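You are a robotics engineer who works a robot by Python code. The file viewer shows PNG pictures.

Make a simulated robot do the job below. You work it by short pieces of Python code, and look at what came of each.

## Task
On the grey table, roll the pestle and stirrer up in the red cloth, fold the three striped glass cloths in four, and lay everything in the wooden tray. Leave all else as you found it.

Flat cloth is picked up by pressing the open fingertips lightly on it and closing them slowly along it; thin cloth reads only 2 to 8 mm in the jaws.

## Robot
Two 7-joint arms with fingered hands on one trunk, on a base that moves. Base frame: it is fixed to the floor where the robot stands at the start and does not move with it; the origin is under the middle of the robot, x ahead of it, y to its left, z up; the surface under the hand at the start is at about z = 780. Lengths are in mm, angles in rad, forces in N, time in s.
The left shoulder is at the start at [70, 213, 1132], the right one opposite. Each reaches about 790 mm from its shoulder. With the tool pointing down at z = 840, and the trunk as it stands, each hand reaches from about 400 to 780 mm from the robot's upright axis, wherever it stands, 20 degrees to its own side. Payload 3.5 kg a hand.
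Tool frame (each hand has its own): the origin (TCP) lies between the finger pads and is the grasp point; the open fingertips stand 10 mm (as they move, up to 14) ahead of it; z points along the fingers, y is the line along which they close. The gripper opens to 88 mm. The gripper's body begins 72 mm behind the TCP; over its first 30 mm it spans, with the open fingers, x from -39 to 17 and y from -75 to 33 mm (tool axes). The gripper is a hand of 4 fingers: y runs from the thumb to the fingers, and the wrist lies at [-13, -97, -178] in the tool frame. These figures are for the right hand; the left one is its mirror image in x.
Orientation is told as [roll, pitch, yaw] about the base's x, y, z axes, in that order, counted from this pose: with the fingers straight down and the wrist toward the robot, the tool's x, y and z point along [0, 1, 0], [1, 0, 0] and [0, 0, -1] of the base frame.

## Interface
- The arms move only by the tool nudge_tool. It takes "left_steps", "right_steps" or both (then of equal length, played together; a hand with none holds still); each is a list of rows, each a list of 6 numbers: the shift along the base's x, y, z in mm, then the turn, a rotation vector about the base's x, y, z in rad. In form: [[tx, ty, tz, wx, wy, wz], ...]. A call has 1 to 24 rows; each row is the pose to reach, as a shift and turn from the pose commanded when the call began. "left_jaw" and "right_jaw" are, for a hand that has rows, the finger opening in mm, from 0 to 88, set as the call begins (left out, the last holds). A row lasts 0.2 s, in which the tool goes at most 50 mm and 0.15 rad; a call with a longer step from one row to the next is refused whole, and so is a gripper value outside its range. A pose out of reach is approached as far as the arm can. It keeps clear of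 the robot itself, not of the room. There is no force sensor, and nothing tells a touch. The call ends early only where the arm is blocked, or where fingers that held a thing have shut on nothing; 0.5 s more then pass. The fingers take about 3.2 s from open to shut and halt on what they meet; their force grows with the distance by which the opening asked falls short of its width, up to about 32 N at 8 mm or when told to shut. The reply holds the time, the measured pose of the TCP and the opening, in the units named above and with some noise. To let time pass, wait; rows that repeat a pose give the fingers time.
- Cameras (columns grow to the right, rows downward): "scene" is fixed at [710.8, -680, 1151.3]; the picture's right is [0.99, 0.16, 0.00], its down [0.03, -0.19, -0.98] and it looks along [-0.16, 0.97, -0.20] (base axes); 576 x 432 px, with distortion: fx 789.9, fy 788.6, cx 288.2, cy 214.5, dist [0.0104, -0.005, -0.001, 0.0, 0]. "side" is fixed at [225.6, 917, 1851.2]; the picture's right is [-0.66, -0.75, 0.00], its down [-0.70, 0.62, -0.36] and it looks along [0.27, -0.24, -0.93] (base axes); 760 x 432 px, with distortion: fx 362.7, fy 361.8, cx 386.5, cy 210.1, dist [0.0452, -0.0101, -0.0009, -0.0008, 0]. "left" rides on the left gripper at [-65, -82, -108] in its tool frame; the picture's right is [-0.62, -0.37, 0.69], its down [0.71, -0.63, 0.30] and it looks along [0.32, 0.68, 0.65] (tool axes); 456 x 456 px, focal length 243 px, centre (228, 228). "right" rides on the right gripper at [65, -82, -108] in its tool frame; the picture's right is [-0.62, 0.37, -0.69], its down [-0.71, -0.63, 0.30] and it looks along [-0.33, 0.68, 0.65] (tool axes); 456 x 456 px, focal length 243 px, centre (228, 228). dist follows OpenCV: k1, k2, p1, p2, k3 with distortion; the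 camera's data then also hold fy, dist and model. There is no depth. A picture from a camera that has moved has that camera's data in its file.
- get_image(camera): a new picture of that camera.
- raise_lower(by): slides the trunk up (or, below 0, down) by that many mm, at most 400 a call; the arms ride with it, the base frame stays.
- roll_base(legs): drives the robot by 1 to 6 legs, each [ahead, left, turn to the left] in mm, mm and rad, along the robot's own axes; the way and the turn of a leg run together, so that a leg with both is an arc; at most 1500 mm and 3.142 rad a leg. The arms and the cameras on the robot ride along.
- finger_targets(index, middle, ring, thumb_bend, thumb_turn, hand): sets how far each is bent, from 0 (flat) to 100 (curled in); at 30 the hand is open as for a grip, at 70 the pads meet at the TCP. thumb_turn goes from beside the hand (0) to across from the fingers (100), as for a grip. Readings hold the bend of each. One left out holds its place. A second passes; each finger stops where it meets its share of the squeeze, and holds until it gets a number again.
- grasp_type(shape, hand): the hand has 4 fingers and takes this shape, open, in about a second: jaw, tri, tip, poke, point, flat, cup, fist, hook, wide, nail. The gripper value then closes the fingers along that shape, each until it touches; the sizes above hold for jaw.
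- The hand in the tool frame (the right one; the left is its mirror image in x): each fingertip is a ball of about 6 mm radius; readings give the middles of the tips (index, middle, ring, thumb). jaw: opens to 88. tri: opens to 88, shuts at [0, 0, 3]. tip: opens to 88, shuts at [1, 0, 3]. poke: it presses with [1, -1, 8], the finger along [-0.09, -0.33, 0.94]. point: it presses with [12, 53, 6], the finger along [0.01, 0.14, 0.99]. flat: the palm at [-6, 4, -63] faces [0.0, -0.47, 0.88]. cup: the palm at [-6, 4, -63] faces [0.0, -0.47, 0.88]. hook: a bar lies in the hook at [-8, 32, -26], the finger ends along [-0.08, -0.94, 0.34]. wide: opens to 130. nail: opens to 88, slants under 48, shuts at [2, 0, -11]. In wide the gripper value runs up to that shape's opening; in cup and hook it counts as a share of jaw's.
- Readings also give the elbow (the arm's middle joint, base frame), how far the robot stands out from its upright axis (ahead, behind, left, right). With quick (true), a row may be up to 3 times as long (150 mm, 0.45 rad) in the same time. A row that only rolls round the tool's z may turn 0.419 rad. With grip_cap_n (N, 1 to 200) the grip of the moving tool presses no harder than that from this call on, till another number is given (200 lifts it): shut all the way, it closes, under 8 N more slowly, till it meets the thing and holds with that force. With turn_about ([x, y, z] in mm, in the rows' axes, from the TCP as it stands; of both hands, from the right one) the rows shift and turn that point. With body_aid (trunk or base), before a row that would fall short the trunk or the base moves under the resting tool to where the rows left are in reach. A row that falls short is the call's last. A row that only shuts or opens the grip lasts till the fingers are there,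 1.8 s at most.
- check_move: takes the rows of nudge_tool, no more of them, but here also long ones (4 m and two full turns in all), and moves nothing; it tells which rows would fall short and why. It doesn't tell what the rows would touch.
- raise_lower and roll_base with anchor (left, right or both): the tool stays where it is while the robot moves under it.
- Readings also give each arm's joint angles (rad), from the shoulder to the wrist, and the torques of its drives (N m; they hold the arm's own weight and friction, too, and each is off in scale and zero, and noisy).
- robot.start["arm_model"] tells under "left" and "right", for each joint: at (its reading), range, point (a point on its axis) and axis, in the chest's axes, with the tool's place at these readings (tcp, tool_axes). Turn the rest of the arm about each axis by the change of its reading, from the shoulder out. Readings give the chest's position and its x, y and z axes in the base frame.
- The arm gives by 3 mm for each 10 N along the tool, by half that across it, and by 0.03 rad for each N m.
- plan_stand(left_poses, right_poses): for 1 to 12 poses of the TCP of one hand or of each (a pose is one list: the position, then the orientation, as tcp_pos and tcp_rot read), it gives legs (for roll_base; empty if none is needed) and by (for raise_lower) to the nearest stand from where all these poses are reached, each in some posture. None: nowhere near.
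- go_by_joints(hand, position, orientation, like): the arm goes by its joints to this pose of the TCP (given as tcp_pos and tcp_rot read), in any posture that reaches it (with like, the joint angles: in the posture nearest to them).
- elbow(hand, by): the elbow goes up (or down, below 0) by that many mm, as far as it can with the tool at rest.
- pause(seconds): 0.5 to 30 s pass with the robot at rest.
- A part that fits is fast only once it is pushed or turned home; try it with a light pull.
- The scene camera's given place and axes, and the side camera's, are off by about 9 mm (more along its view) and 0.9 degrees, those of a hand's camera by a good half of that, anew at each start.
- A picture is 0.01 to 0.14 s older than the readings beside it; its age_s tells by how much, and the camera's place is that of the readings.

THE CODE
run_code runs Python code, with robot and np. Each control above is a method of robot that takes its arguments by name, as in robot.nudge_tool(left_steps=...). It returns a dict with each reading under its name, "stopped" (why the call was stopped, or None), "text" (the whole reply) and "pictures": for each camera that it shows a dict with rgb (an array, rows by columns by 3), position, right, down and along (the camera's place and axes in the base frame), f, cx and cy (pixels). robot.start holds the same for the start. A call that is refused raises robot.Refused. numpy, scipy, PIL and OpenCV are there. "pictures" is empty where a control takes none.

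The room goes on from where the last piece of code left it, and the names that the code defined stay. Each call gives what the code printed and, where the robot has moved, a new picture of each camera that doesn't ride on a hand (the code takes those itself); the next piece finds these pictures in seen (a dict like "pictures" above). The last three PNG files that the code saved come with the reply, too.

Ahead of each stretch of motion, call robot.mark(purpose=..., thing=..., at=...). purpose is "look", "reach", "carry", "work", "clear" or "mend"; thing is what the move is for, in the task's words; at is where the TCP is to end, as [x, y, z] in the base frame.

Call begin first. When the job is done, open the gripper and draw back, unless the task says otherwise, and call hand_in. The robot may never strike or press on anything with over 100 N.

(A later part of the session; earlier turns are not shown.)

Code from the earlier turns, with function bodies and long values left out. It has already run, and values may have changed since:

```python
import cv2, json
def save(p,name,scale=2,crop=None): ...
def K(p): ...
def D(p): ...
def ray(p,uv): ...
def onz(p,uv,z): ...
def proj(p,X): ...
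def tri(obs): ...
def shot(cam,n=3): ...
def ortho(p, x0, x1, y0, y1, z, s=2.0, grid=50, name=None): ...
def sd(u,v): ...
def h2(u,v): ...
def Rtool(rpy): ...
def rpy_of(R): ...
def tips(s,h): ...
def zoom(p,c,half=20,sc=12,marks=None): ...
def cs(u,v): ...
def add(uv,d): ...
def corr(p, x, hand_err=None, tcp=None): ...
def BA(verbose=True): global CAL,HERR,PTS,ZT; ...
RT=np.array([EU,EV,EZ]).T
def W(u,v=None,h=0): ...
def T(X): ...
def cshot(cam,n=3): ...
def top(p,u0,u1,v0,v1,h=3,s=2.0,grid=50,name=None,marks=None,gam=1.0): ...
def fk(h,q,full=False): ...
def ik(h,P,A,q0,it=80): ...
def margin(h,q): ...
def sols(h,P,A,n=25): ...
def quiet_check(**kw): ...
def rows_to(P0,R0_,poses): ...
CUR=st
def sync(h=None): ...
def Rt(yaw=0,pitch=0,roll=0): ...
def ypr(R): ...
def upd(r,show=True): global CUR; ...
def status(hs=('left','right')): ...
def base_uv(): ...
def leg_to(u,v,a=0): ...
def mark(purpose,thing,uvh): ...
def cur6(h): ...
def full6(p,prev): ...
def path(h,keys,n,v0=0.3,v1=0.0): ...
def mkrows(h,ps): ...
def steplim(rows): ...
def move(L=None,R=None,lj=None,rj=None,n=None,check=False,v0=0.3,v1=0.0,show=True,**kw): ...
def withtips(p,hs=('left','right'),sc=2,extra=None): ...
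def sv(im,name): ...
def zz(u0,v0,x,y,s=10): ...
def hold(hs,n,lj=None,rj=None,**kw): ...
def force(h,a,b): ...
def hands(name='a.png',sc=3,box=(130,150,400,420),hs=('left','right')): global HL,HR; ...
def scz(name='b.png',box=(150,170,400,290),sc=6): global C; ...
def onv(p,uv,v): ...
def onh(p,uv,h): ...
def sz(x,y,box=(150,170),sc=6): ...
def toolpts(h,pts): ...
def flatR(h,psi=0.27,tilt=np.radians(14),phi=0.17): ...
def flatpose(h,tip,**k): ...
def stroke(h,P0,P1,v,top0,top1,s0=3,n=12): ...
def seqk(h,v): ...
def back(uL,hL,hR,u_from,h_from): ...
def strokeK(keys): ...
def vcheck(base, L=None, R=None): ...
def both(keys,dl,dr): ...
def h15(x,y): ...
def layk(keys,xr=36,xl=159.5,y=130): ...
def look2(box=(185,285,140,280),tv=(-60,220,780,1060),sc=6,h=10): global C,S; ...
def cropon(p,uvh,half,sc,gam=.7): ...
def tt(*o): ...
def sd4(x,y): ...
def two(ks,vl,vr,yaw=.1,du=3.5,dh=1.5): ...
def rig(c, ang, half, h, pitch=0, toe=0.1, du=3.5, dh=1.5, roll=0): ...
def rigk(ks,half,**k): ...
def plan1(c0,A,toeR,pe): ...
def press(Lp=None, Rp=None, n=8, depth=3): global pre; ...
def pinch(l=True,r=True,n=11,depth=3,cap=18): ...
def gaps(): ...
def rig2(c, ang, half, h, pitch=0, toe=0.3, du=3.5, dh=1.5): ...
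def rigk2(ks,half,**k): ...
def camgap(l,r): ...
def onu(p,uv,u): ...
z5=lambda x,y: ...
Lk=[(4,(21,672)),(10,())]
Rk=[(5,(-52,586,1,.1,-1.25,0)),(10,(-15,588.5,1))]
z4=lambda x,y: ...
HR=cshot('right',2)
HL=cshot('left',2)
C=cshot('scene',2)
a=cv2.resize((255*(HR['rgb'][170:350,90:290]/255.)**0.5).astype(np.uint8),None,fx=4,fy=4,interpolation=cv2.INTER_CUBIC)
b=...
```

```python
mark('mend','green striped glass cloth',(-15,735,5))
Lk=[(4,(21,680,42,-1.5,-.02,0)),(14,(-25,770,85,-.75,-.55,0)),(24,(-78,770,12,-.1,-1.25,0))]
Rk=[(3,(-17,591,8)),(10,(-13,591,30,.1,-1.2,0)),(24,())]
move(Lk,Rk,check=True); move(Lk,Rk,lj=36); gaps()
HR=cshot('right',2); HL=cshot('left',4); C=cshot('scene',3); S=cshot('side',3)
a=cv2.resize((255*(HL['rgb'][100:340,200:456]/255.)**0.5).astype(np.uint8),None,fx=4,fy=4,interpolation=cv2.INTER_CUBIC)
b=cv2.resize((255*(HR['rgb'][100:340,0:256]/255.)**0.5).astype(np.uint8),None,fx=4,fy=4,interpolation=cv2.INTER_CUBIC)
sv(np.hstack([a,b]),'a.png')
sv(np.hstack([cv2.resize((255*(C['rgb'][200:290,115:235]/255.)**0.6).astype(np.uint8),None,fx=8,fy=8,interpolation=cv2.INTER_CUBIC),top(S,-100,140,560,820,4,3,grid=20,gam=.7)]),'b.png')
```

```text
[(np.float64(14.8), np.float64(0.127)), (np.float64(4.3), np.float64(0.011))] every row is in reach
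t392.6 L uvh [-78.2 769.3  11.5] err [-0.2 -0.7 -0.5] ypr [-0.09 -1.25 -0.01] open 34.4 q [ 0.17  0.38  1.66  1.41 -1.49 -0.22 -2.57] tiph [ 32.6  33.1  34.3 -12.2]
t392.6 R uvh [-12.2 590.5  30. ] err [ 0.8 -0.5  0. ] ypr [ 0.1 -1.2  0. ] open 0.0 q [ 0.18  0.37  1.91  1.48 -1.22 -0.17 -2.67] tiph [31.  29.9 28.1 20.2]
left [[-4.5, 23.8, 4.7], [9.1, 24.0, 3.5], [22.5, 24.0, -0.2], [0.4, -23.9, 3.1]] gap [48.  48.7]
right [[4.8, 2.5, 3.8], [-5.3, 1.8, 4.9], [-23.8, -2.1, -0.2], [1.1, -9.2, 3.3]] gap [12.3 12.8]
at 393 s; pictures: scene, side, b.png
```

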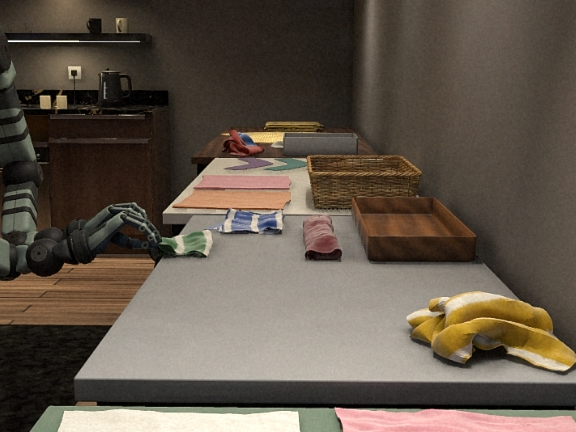

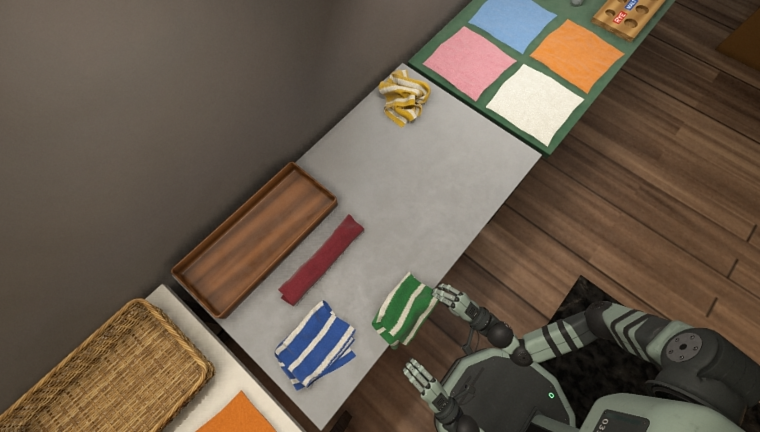

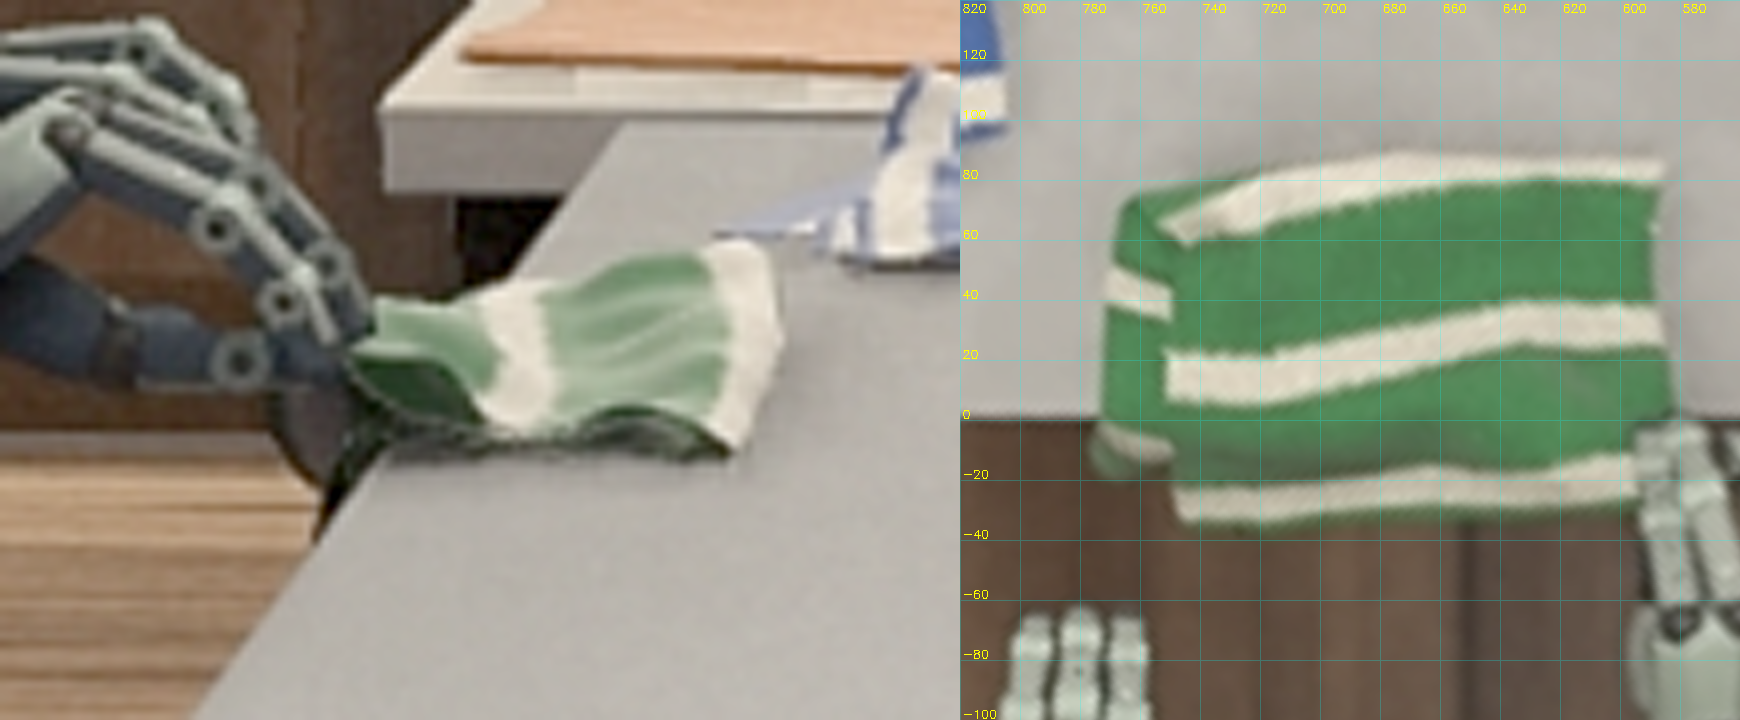

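```python
sv(a,'a.png'); sv(b,'b.png')
```

```text
at 393 s; pictures: a.png, b.png
```

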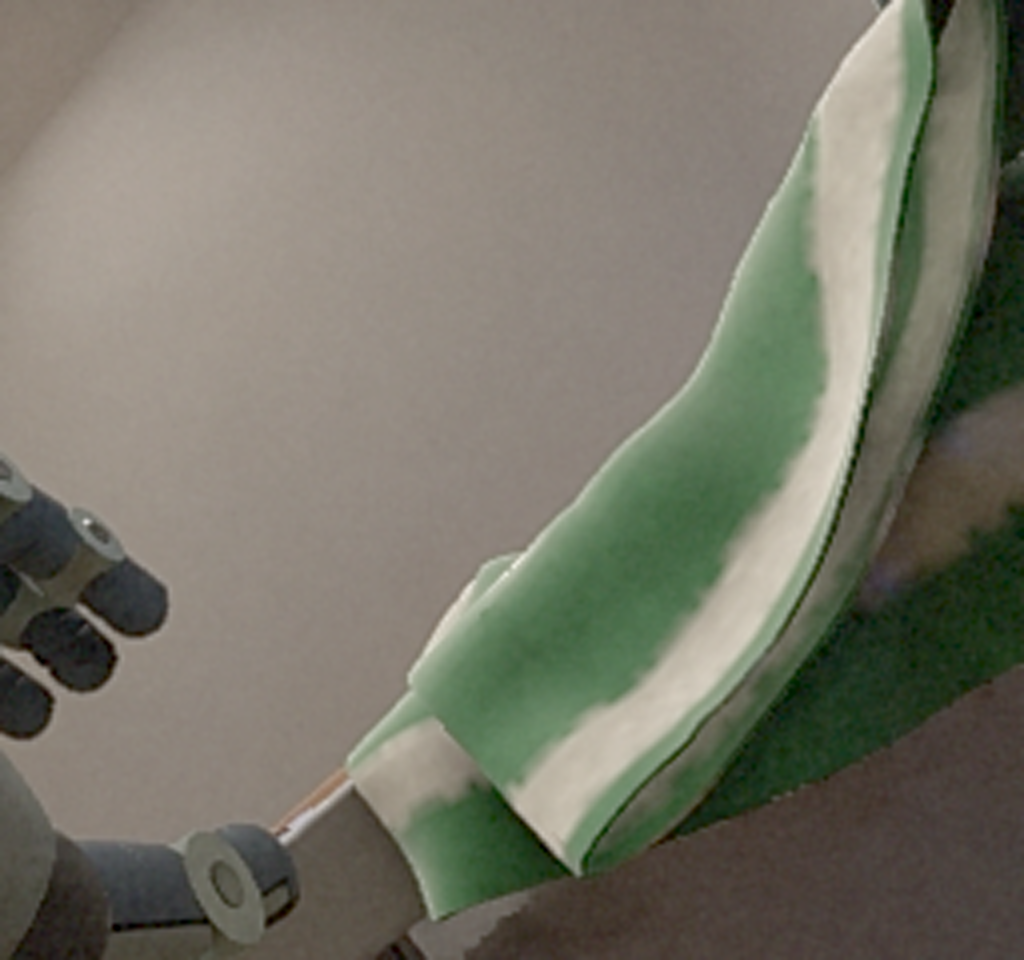

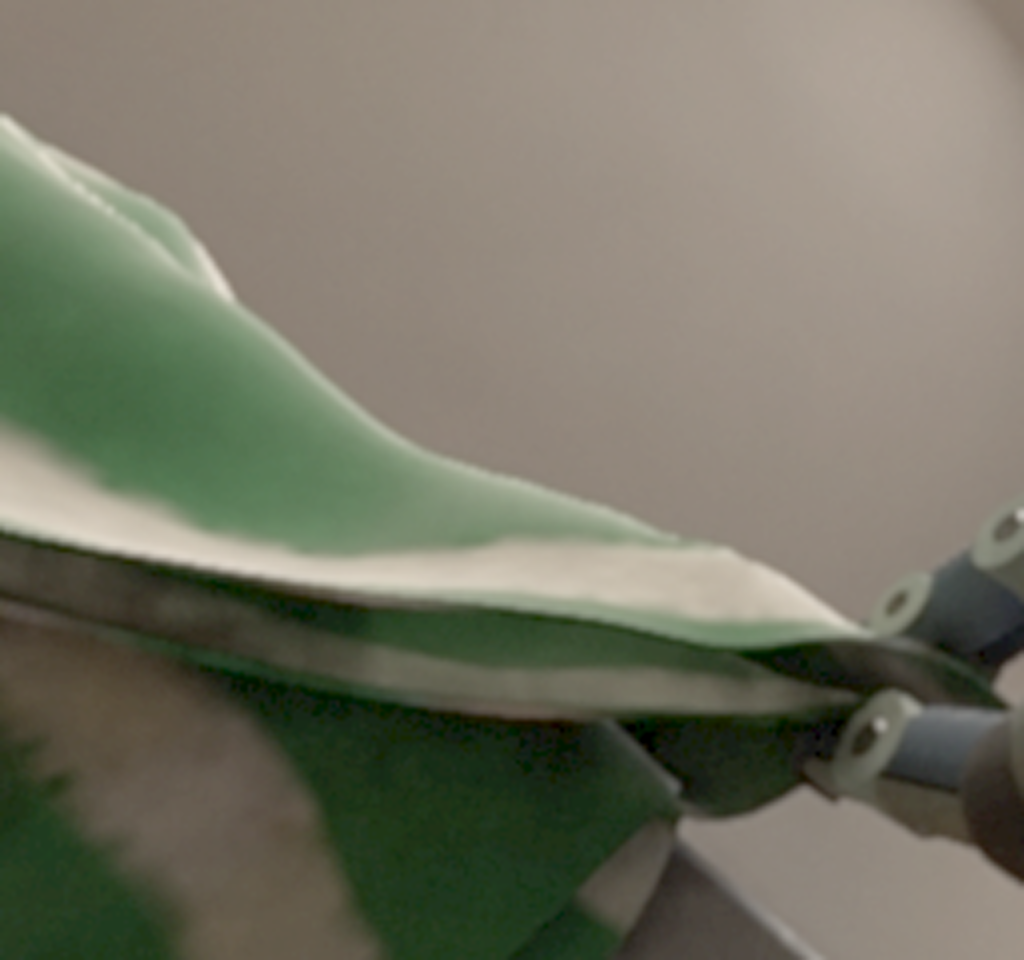

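```python
zl=lambda x,y:(200+(x+.5)/4-.5,100+(y+.5)/4-.5)
zr=lambda x,y:((x+.5)/4-.5,100+(y+.5)/4-.5)
sp=lambda u,v,h=4:proj(S,W((u,v,h)))[0]
print('top corner',tt((HL,zl(582,872)),(S,sp(-33.5,746))))
print('low corner',tt((HL,zl(437,917)),(S,sp(-17,777))),tt((HL,zl(437,917)),(S,sp(-20,767))))
for nm,xy in(('topc',(582,872)),('lowc',(437,917)),('edge',(300,822)),('L1hem',(700,730)),('L2hem',(750,740)),('L1hem',(850,480)),('L2hem',(900,510)),('L3hem',(800,790))):
    print(nm,[onu(HL,zl(*xy),u) for u in(-35,-25,-15,0)])
HR=cshot('right',3)
print(proj(HR,W((-30,745,-20))))
sv(cv2.resize((255*(HR['rgb']/255.)**0.5).astype(np.uint8),None,fx=2,fy=2,interpolation=cv2.INTER_CUBIC),'a.png')
sv(cv2.resize((255*(S['rgb'][290:360,370:450]/255.)**0.6).astype(np.uint8),None,fx=12,fy=12,interpolation=cv2.INTER_CUBIC),'b.png')
```

```text
top corner (array([-34.4, 743.9, -39.3]), [0.0, 0.0])
low corner (array([-16.7, 774.4, -32. ]), [2.1, 2.1]) (array([-21. , 768.4, -31.7]), [2.5, 2.5])
topc [array([-35. , 743.8, -39.2]), array([-25. , 745.3, -40. ]), array([-15. , 746.8, -40.7]), array([  0. , 749.1, -41.9])]
lowc [array([-35. , 767.1, -31.4]), array([-25. , 769.9, -31.7]), array([-15. , 772.7, -32. ]), array([  0. , 776.9, -32.5])]
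edge [array([-35. , 775.7,  -5.6]), array([-25. , 779. ,  -4.5]), array([-15. , 782.3,  -3.4]), array([  0. , 787.3,  -1.7])]
L1hem [array([-35. , 715.4, -34. ]), array([-25. , 715.4, -34.5]), array([-15. , 715.3, -34.9]), array([  0. , 715.1, -35.6])]
L2hem [array([-35. , 711.5, -39.2]), array([-25. , 711.2, -39.9]), array([-15. , 710.9, -40.7]), array([  0. , 710.4, -41.8])]
L1hem [array([-35. , 673.9, -20.6]), array([-25. , 671.5, -20.3]), array([-15. , 669.1, -20. ]), array([  0. , 665.5, -19.6])]
L2hem [array([-35. , 673.1, -28. ]), array([-25. , 670.7, -28.1]), array([-15. , 668.2, -28.2]), array([  0. , 664.5, -28.4])]
L3hem [array([-35. , 711.9, -48.1]), array([-25. , 711.6, -49.4]), array([-15. , 711.3, -50.6]), array([  0. , 710.8, -52.5])]
[[-183.86392332   75.27187875]]
at 393 s; pictures: a.png, b.png
```

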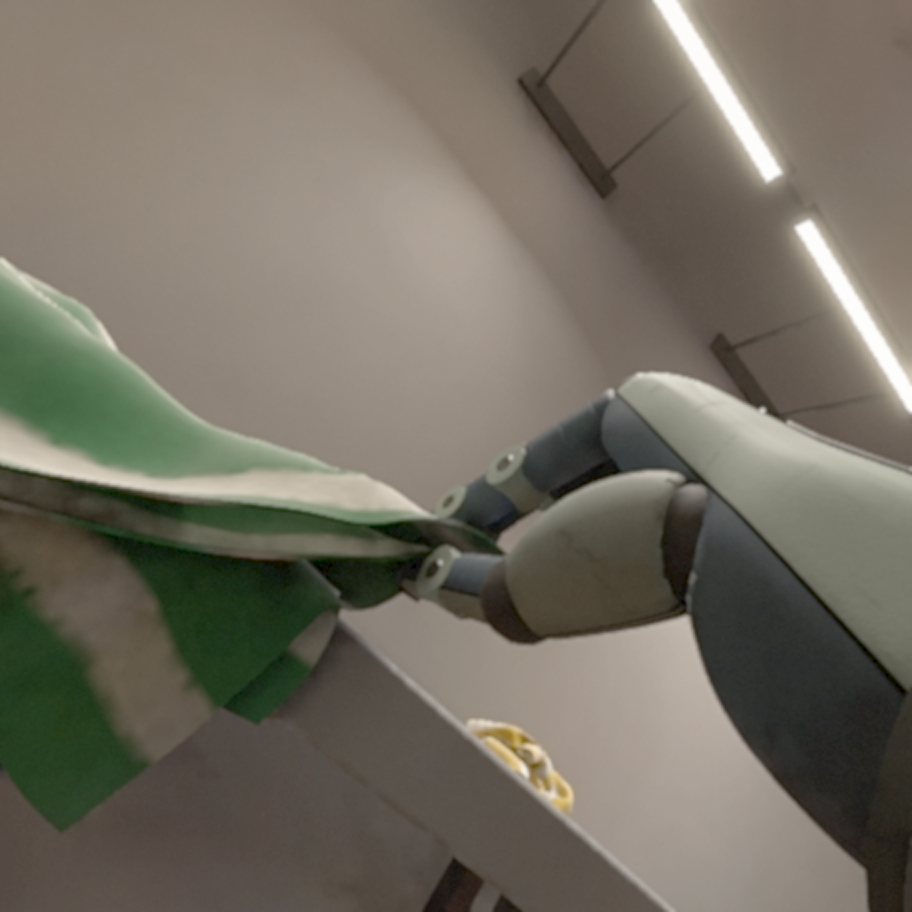

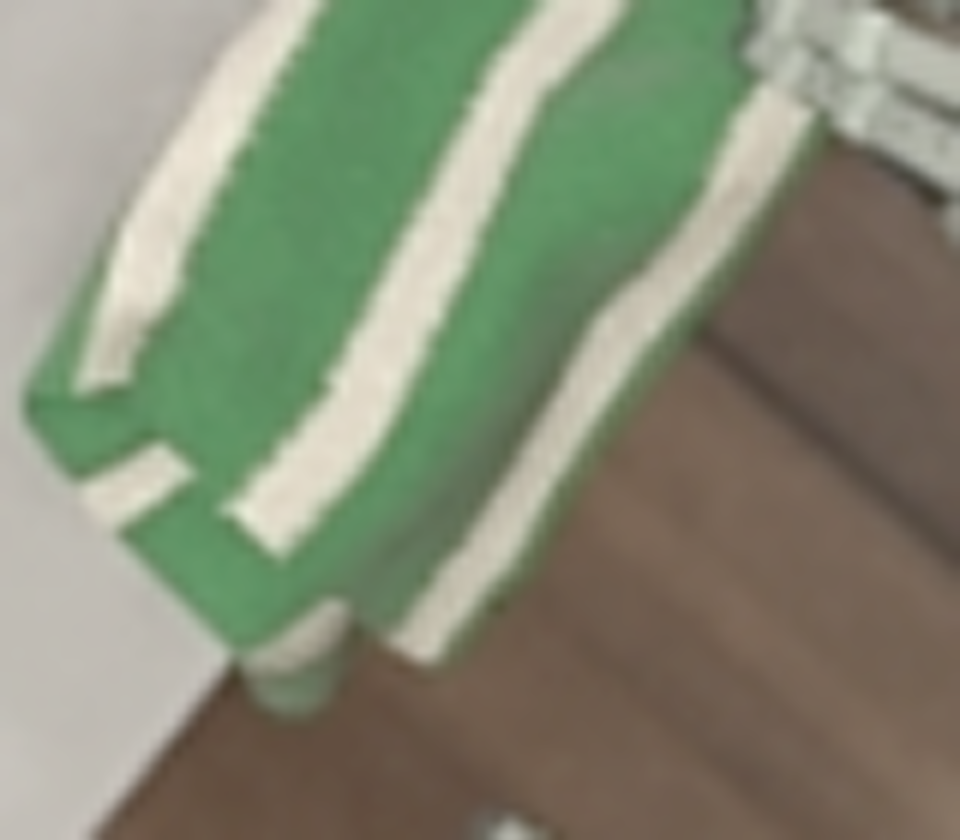

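```python
Lk=[(6,(-58,706,-10,-.2,-1.25,0)),(11,(-15,697,-11)),(15,(-16,697,8)),(19,(-24,706,25)),(24,(-28,728,33))]
Rk=[(8,(-12,591,46,.12,-1.2,0)),(24,())]
move(Lk,Rk,check=True); move(Lk,Rk,lj=62); gaps(); print(T(tips(CUR,'left')).round(1))
def lookE():
    global HL,HR,S,C
    HR=cshot('right',2); HL=cshot('left',3); C=cshot('scene',3); S=cshot('side',3)
    a=cv2.resize((255*(HL['rgb'][100:380,176:456]/255.)**0.5).astype(np.uint8),None,fx=3,fy=3,interpolation=cv2.INTER_CUBIC)
    b=cv2.resize((255*(HR['rgb'][100:380,0:280]/255.)**0.5).astype(np.uint8),None,fx=3,fy=3,interpolation=cv2.INTER_CUBIC)
    sv(np.hstack([a,b]),'a.png'); v=(cur6('left')[1]+cur6('right')[1])/2
    sv(np.hstack([cropon(C,(10,v,20),60,6),top(S,-100,140,v-130,v+130,4,3,grid=20,gam=.7)]),'b.png')
lookE()
```

```text
[(np.float64(15.3), np.float64(0.023)), (np.float64(2.8), np.float64(0.004))] every row is in reach
t397.8 L uvh [-27.6 727.3  32.3] err [ 0.4 -0.7 -0.7] ypr [-0.18 -1.25 -0.01] open 64.1 q [ 0.22  0.34  1.79  1.43 -1.23 -0.23 -2.62] tiph [66.  66.6 67.6 -5.2]
t397.8 R uvh [-10.9 589.9  46.6] err [ 1.1 -1.1  0.6] ypr [ 0.11 -1.2   0.01] open 0.0 q [ 0.19  0.42  1.89  1.57 -1.2  -0.13 -2.7 ] tiph [47.6 46.5 44.7 36.8]
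left [[-4.9, 37.2, 5.1], [9.1, 37.2, 3.1], [22.6, 37.2, -0.4], [0.1, -38.4, 3.5]] gap [75.8 76.1]
right [[4.8, 2.5, 3.8], [-5.3, 1.8, 4.9], [-23.8, -2.1, -0.2], [1.1, -9.2, 3.3]] gap [12.3 12.8]
[[-12.2 719.3  66. ]
 [-11.3 733.5  66.6]
 [-11.9 747.3  67.6]
 [-36.3 728.9  -5.2]]
at 398 s; pictures: scene, side, a.png, b.png
```

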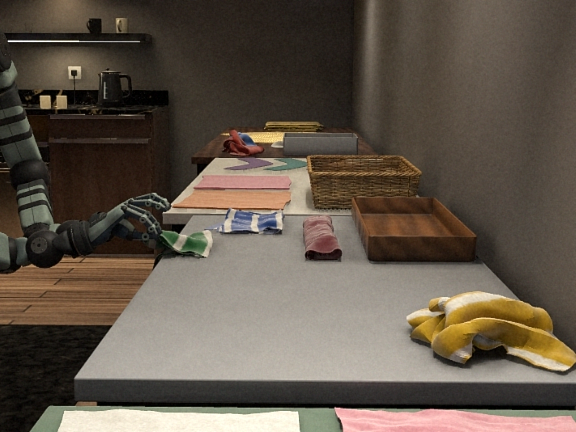

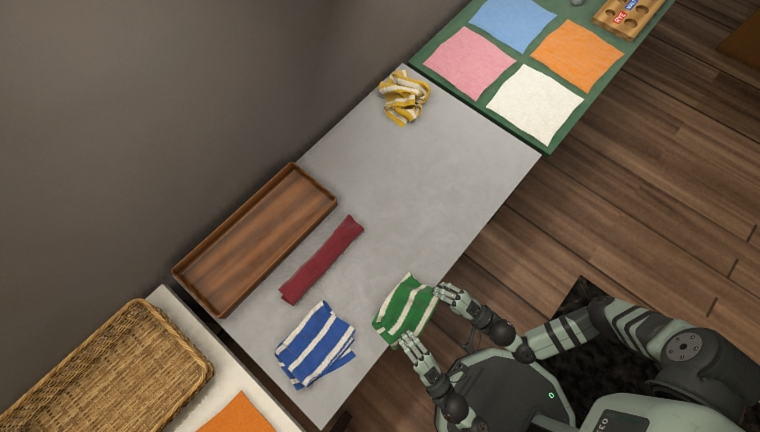

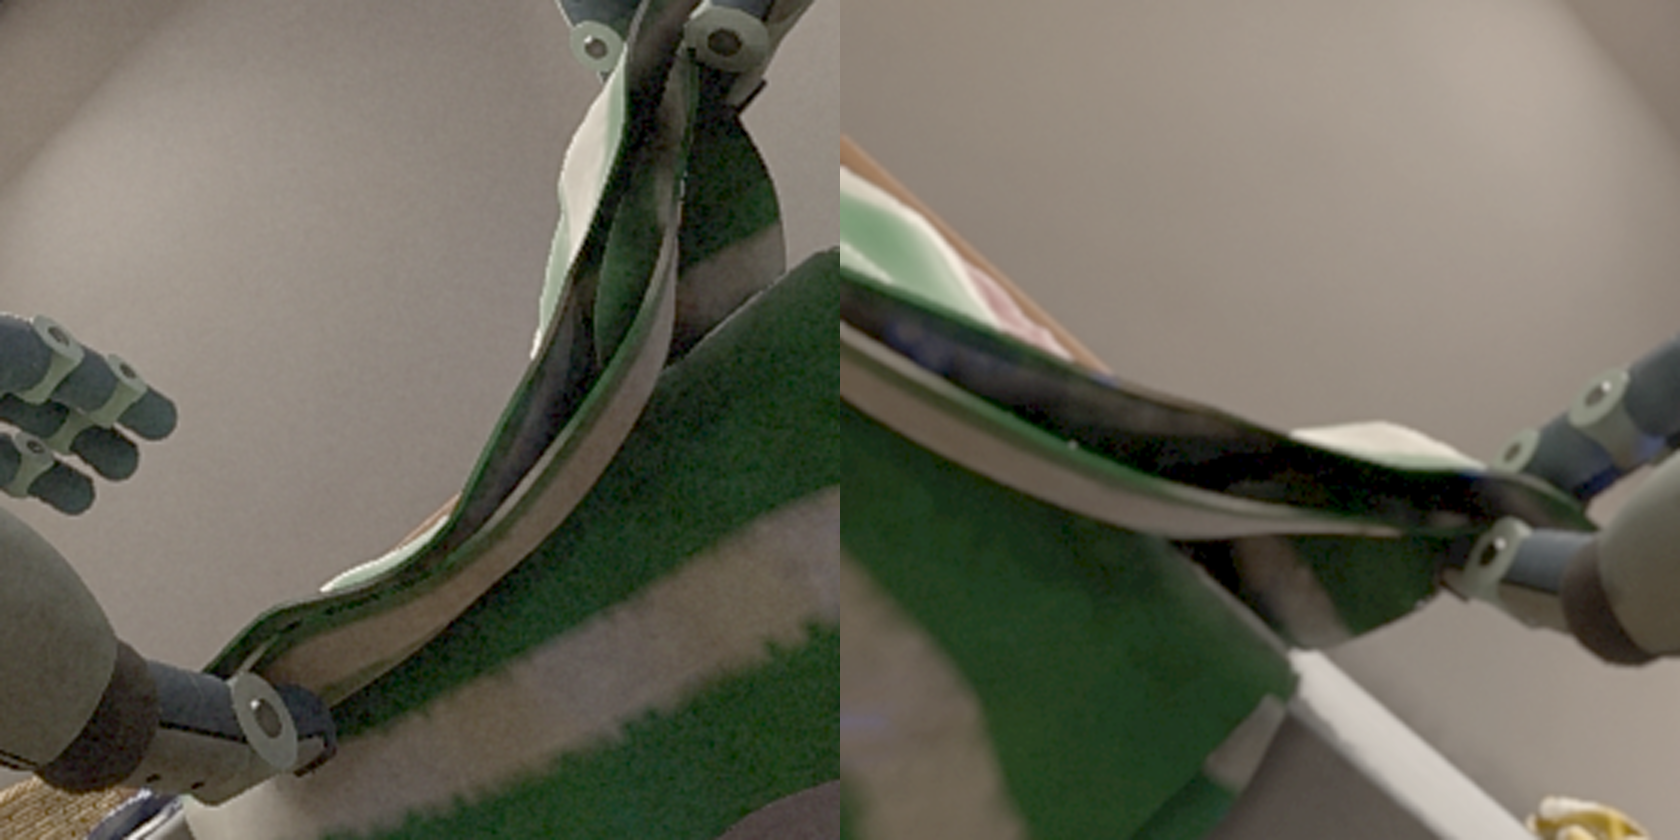

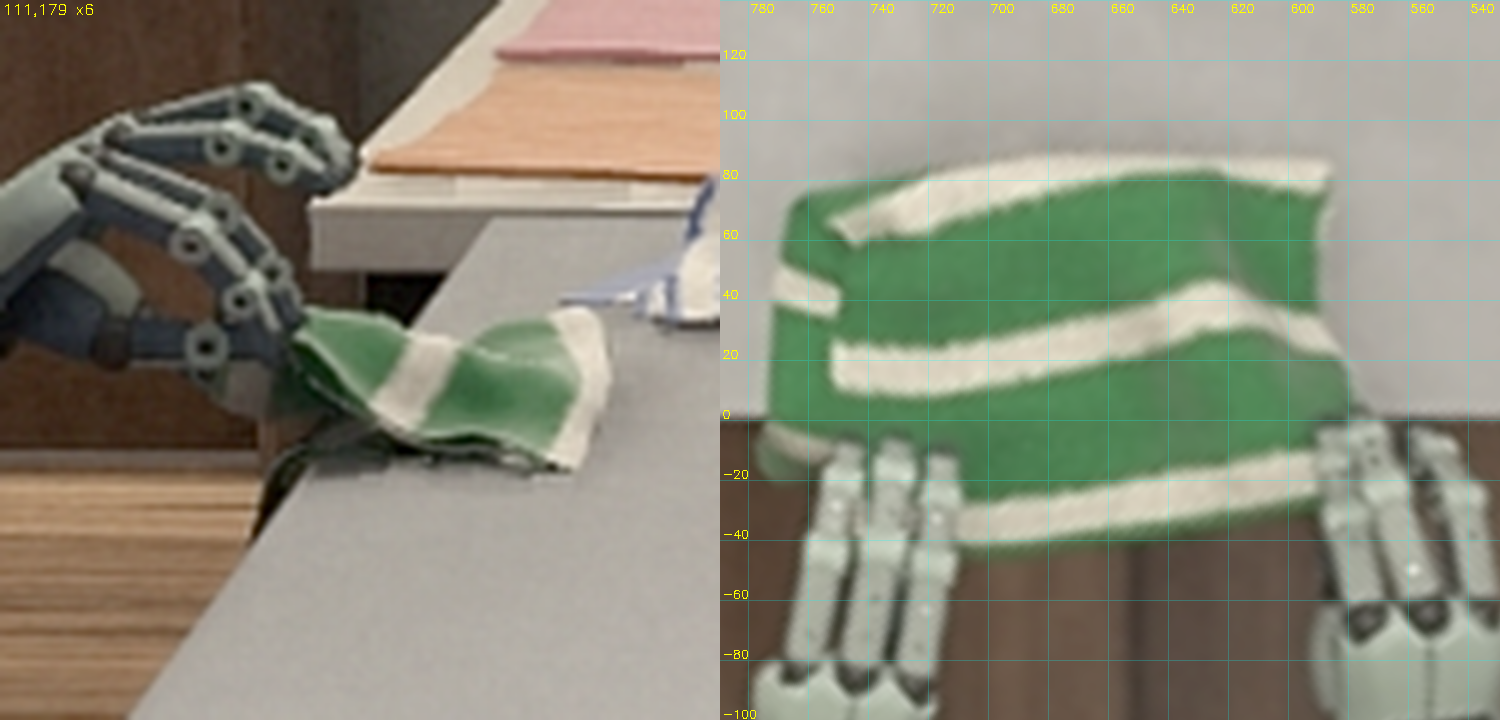

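```python
move([(2,(-24,730,29)),(11,(-30,732,9)),(14,())],None,lj=0,grip_cap_n=15,v0=1); gaps(); lookE()
```

```text
t400.8 L uvh [-29.8 730.7   8.9] err [ 0.2 -1.3 -0.1] ypr [-0.18 -1.25 -0.01] open 0.0 q [ 0.21  0.3   1.81  1.3  -1.25 -0.29 -2.54] tiph [ 8.7  6.2  7.  -1. ]
left [[-7.2, 0.9, 3.5], [9.9, -1.6, 3.7], [23.1, -2.1, -0.5], [0.9, -9.2, 3.8]] gap [13.  11.8]
right [[4.8, 2.5, 3.8], [-5.3, 1.8, 4.9], [-23.8, -2.1, -0.2], [1.1, -9.2, 3.3]] gap [12.3 12.8]
at 401 s; pictures: scene, side, a.png, b.png
```

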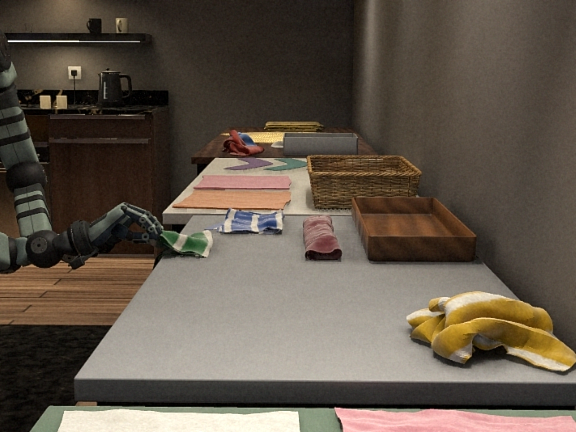

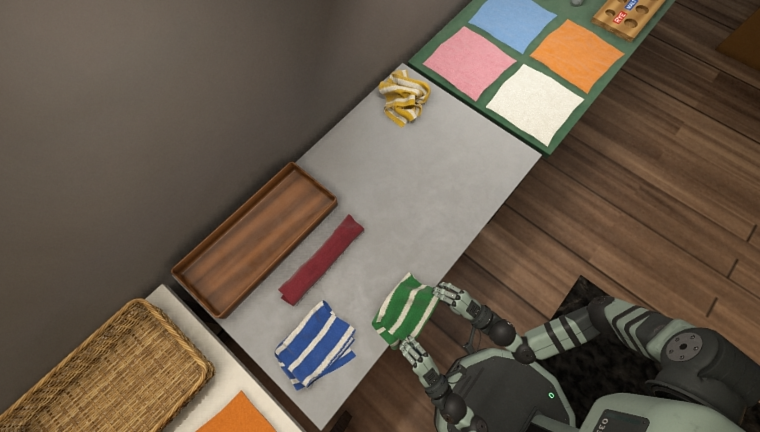

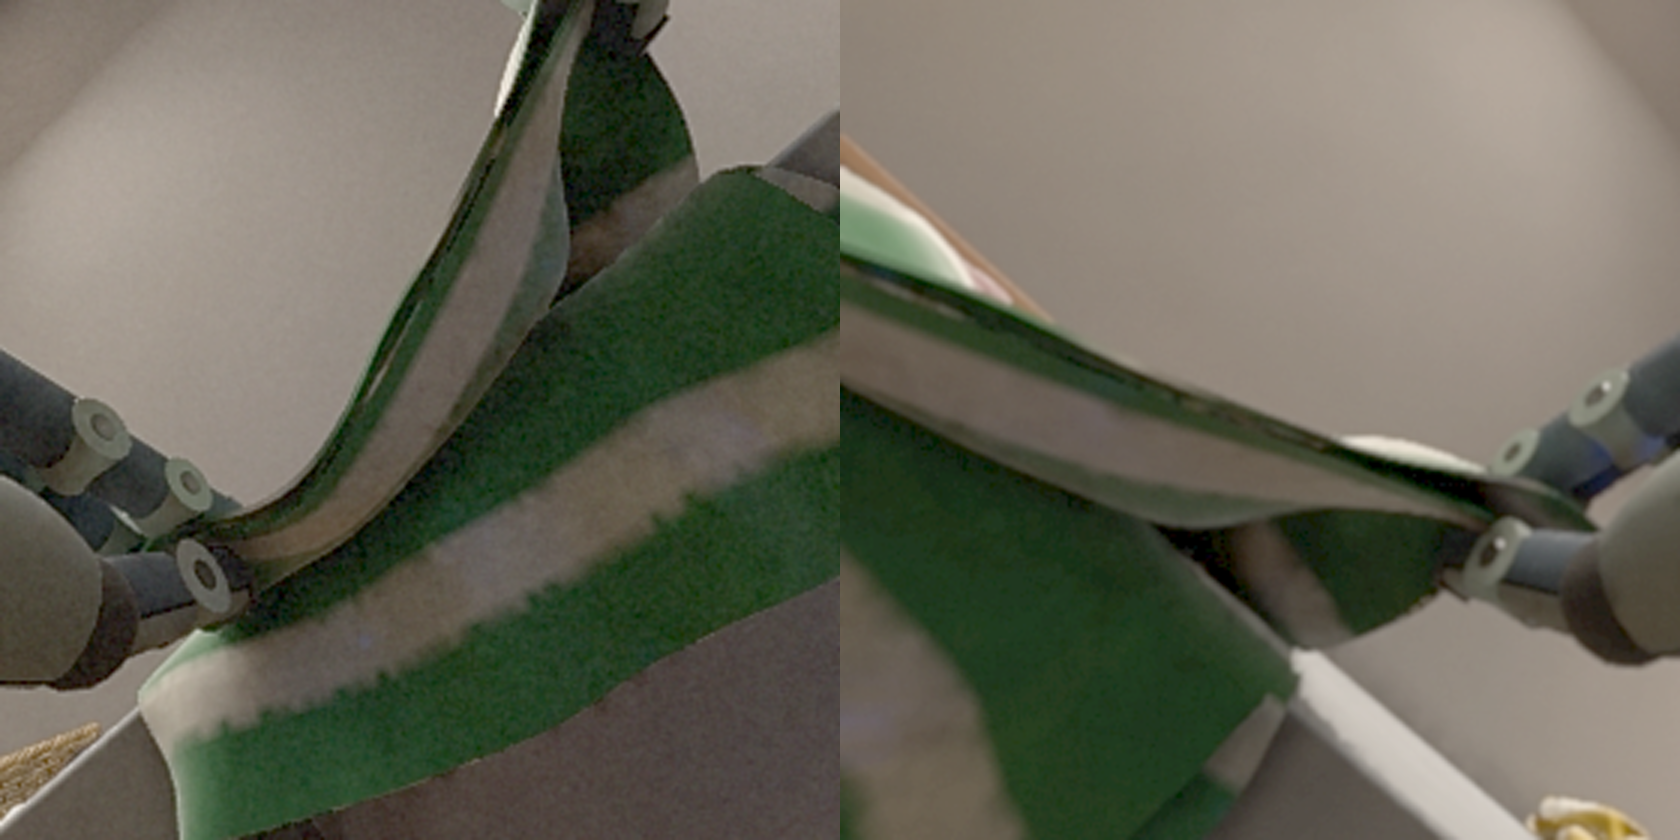

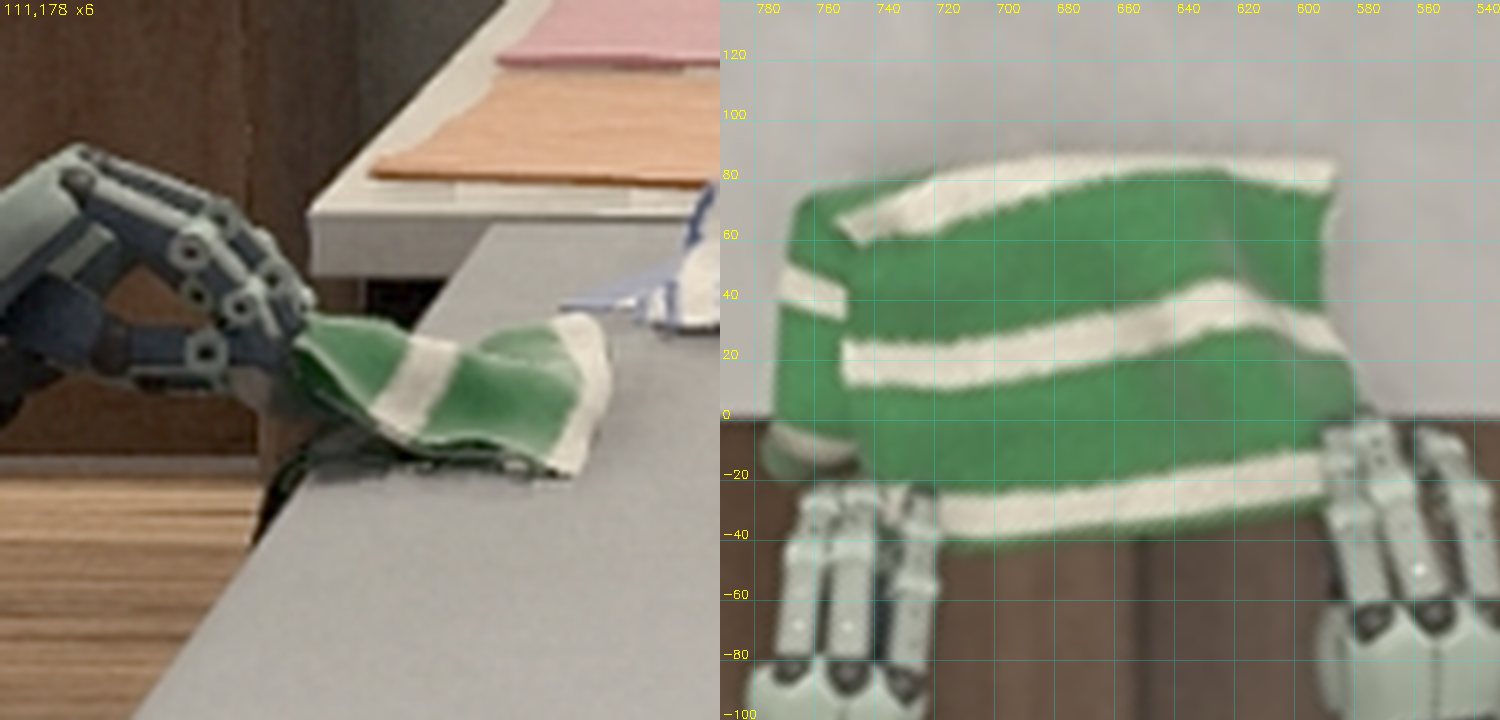

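```python
def rig3(c,half,h,pitch,toe=.15,ang=0,du=0,dh=0):
    # hands turned in by `toe`, about an axis halfway between the upright and the tool's own
    l,r=rig(c,ang,half,h,pitch,toe,du,dh); return l,r
vc=661
ks=[(7,(-18,vc),0,90,-1.1),(16,(-28,vc),0,190,-.9),(22,(-34,vc),0,232,-.8)]
Lk,Rk=rigk(ks,74.5,toe=.13,du=0,dh=0); print([camgap(l[1],r[1]) for l,r in zip(Lk,Rk)])
move(Lk,Rk,check=True)
l2,r2=rigk([(10,(60,vc),0,190,-.8),(20,(178,vc),0,110,-.8)],74.5,toe=.13,du=0,dh=0)
print(quiet_check(left_steps=mkrows('left',[np.array(k[1]) for k in Lk+l2]),right_steps=mkrows('right',[np.array(k[1]) for k in Rk+r2])))
mark('mend','green striped glass cloth',Rk[-1][1])
move(Lk,Rk); gaps()
C=cshot('scene',4); S=cshot('side',3); hands(sc=1.5,box=(0,0,456,456))
sv(np.hstack([cv2.resize((255*(C['rgb'][100:290,90:230]/255.)**0.55).astype(np.uint8),None,fx=5,fy=5,interpolation=cv2.INTER_CUBIC),cv2.resize((255*(S['rgb'][250:369,370:480]/255.)**0.6).astype(np.uint8),(878,950),interpolation=cv2.INTER_CUBIC)]),'b.png')
```

```text
[54.7, 55.2, 55.0]
[(np.float64(14.4), np.float64(0.029)), (np.float64(12.6), np.float64(0.024))] left hand would fall short: row 13, 14, 15, 16, 17, 18, 19, 20, 21, 22 (row 13: joint 5, 7 at its end (1 is at the shoulder); short by 9.0 mm and 0.017 rad; another posture of the arm reaches the last pose; with body_aid the robot looks for a place from which the rows are in reach) | right hand would fall short: row 14, 15, 16, 17, 18, 19, 20, 21, 22 (row 14: joint 5, 7 at its end (1 is at the shoulder); short by 8.0 mm and 0.017 rad; another posture of the arm reaches the last pose; with body_aid the robot looks for a place from which the rows are in reach)
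left hand would fall short: row 2, 3, 4 (row 2: joint 5, 7 at its end (1 is at the shoulder); short by 41.0 mm and 0.087 rad; another posture of the arm reaches the last pose; with body_aid the robot looks for a place from which the rows are in reach) | right hand would fall short: row 2, 3, 4 (row 2: joint 5, 7 at its end (1 is at the shoulder); short by 29.0 mm and 0.052 rad; another posture of the arm reaches the last pose; with body_aid the robot looks for a place from which the rows are in reach)
time_s: 405.1
left_tcp_pos: [222.1, 858.1, 952.0]
left_tcp_rot: [-0.047, -0.983, 0.033]
left_opening: 0.0
left_shape: jaw
left_bend: [70.0, 72.0, 72.0, 70.0, 100.0]
left_fingertips: [[-7.2, 0.9, 3.5], [9.9, -1.6, 3.7], [23.1, -2.1, -0.5], [0.5, -8.3, 3.3]]
left_joint angles: [0.634, 0.513, 1.471, 2.117, -1.499, 0.499, -3.056]
left_joint torques: [6.82, 0.79, 3.57, 4.93, -5.31, -0.82, -5.28]
left_elbow: [-89.0, 1091.9, 963.1]
left hand out of reach, approached as far as the arm can: row 13 (row 13: joint 5, 7 at its end (1 is at the shoulder); short by 9.0 mm and 0.017 rad)
right_tcp_pos: [240.
t405.1 L uvh [-21.6 736.2 150.5] err [ 12.4   0.7 -81.5] ypr [-0.1  -0.98 -0.05] open 0.0 q [ 0.63  0.51  1.47  2.12 -1.5   0.5  -3.06] tiph [149.5 146.9 148.4 141.8]
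t405.1 R uvh [-23.8 585.4 158.5] err [ 10.2  -1.1 -73.5] ypr [ 0.13 -0.97  0.02] open 0.0 q [ 0.62  0.64  1.49  2.22 -1.48  0.5  -3.05] tiph [158.5 157.2 156.6 149.1]
left [[-7.2, 0.9, 3.5], [9.9, -1.6, 3.7], [23.1, -2.1, -0.5], [0.5, -8.3, 3.3]] gap [12.  11.6]
right [[4.8, 2.5, 3.8], [-5.3, 1.8, 4.9], [-23.8, -2.1, -0.2], [1.1, -9.2, 3.3]] gap [12.3 12.8]
at 405 s; pictures: scene, side, a.png, b.png
```

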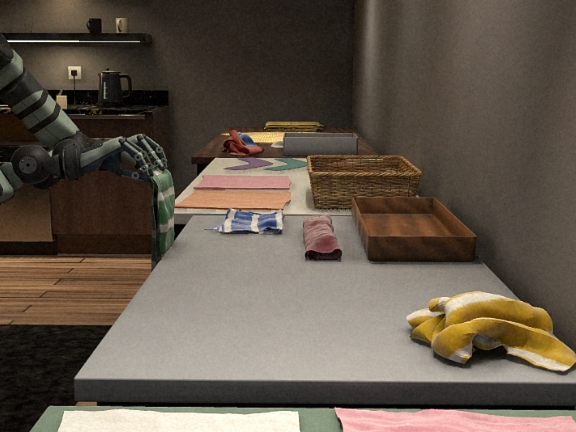

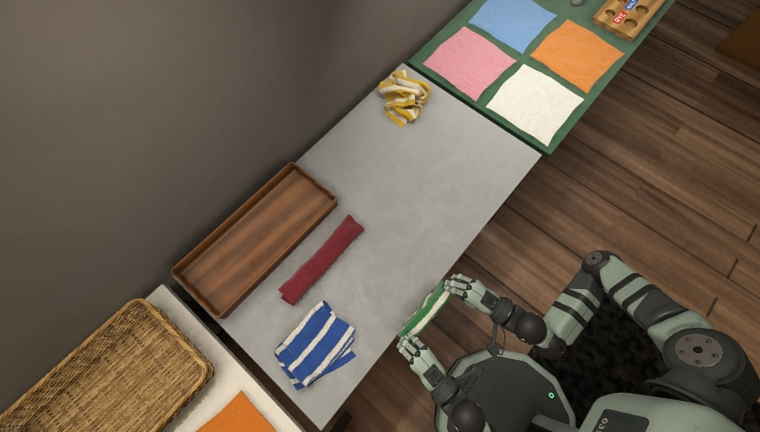

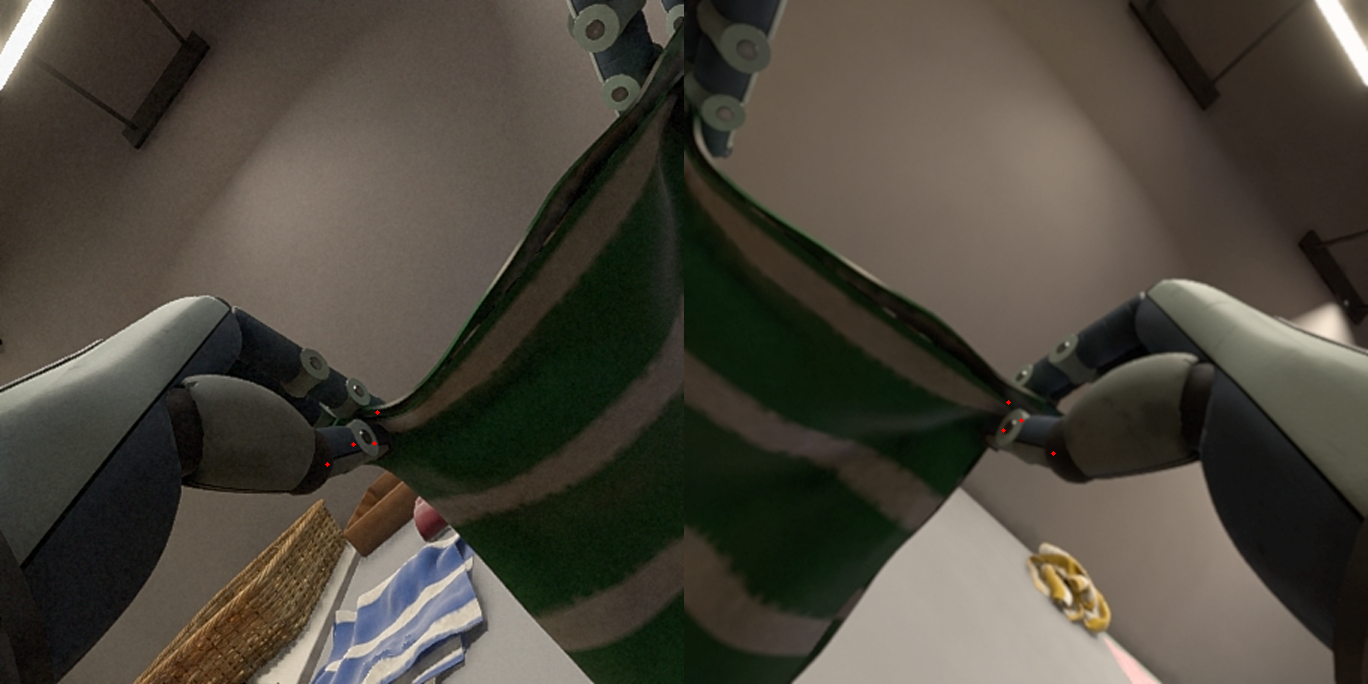

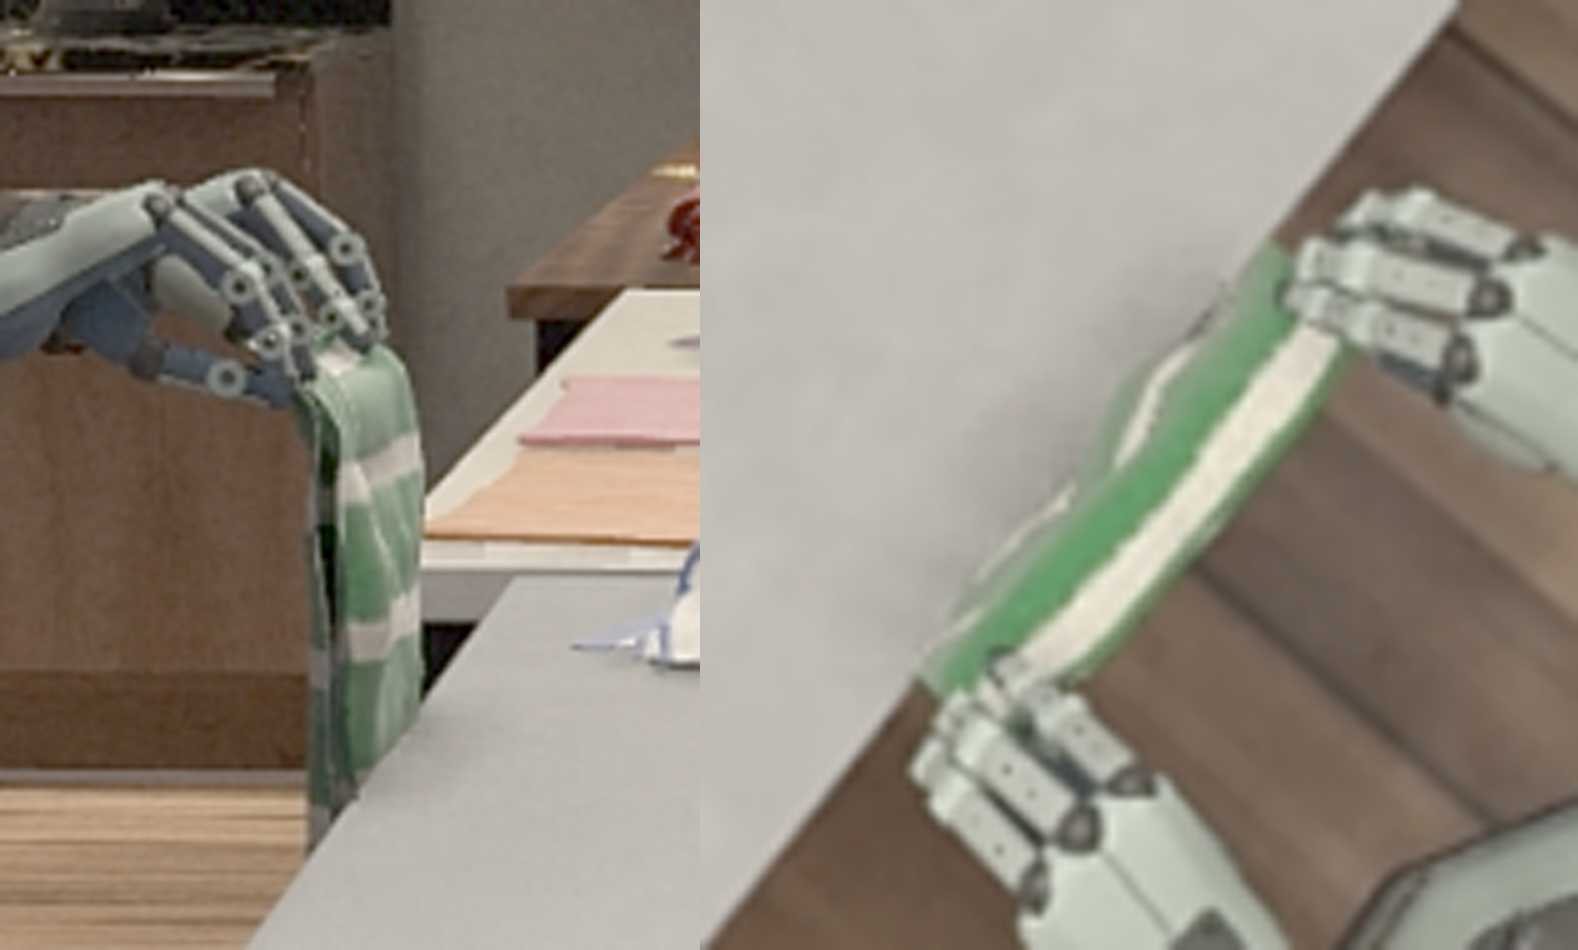

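```python
sync()
def chk(L,R,v0=.3,v1=0):
    ks={h:k for h,k in(('left',L),('right',R)) if k is not None}
    n=int(np.ceil(max(k[-1][0] for k in ks.values())))
    a={h+'_steps':mkrows(h,path(h,k,n,v0,v1)) for h,k in ks.items()}
    return quiet_check(**a),[steplim(v) for v in a.values()]
def go(L=None,R=None,**kw):
    t,s=chk(L,R,kw.get('v0',.3),kw.get('v1',0))
    if 'every row is in reach' not in t or 'short' in t: print(t,s); raise RuntimeError('not in reach; nothing moved')
    return move(L,R,**kw)
def seq(*segs):
    L=[np.array(full6(k[1],np.zeros(6))) for s in segs for k in s[0]]; R=[np.array(full6(k[1],np.zeros(6))) for s in segs for k in s[1]]
    return quiet_check(left_steps=mkrows('left',L),right_steps=mkrows('right',R))
for p in(-1.0,-1.15):
    s1=rigk([(8,(55,vc),0,125,p),(18,(172,vc),0,108,p)],74.5,toe=.13,du=0,dh=0)
    s2=rigk([(7,(100,vc),0,98,p),(13,(38,vc),0,62,p),(19,(0,vc),0,30,p)],74.5,toe=.13,du=0,dh=0)
    print(p,chk(*s1),seq(s1,s2))
```

```text
-1.0 ('every row is in reach', [(np.float64(15.8), np.float64(0.006)), (np.float64(15.8), np.float64(0.006))]) every row is in reach
-1.15 ('every row is in reach', [(np.float64(15.8), np.float64(0.03)), (np.float64(15.8), np.float64(0.032))]) every row is in reach
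at 405 s; pictures: scene, side
```

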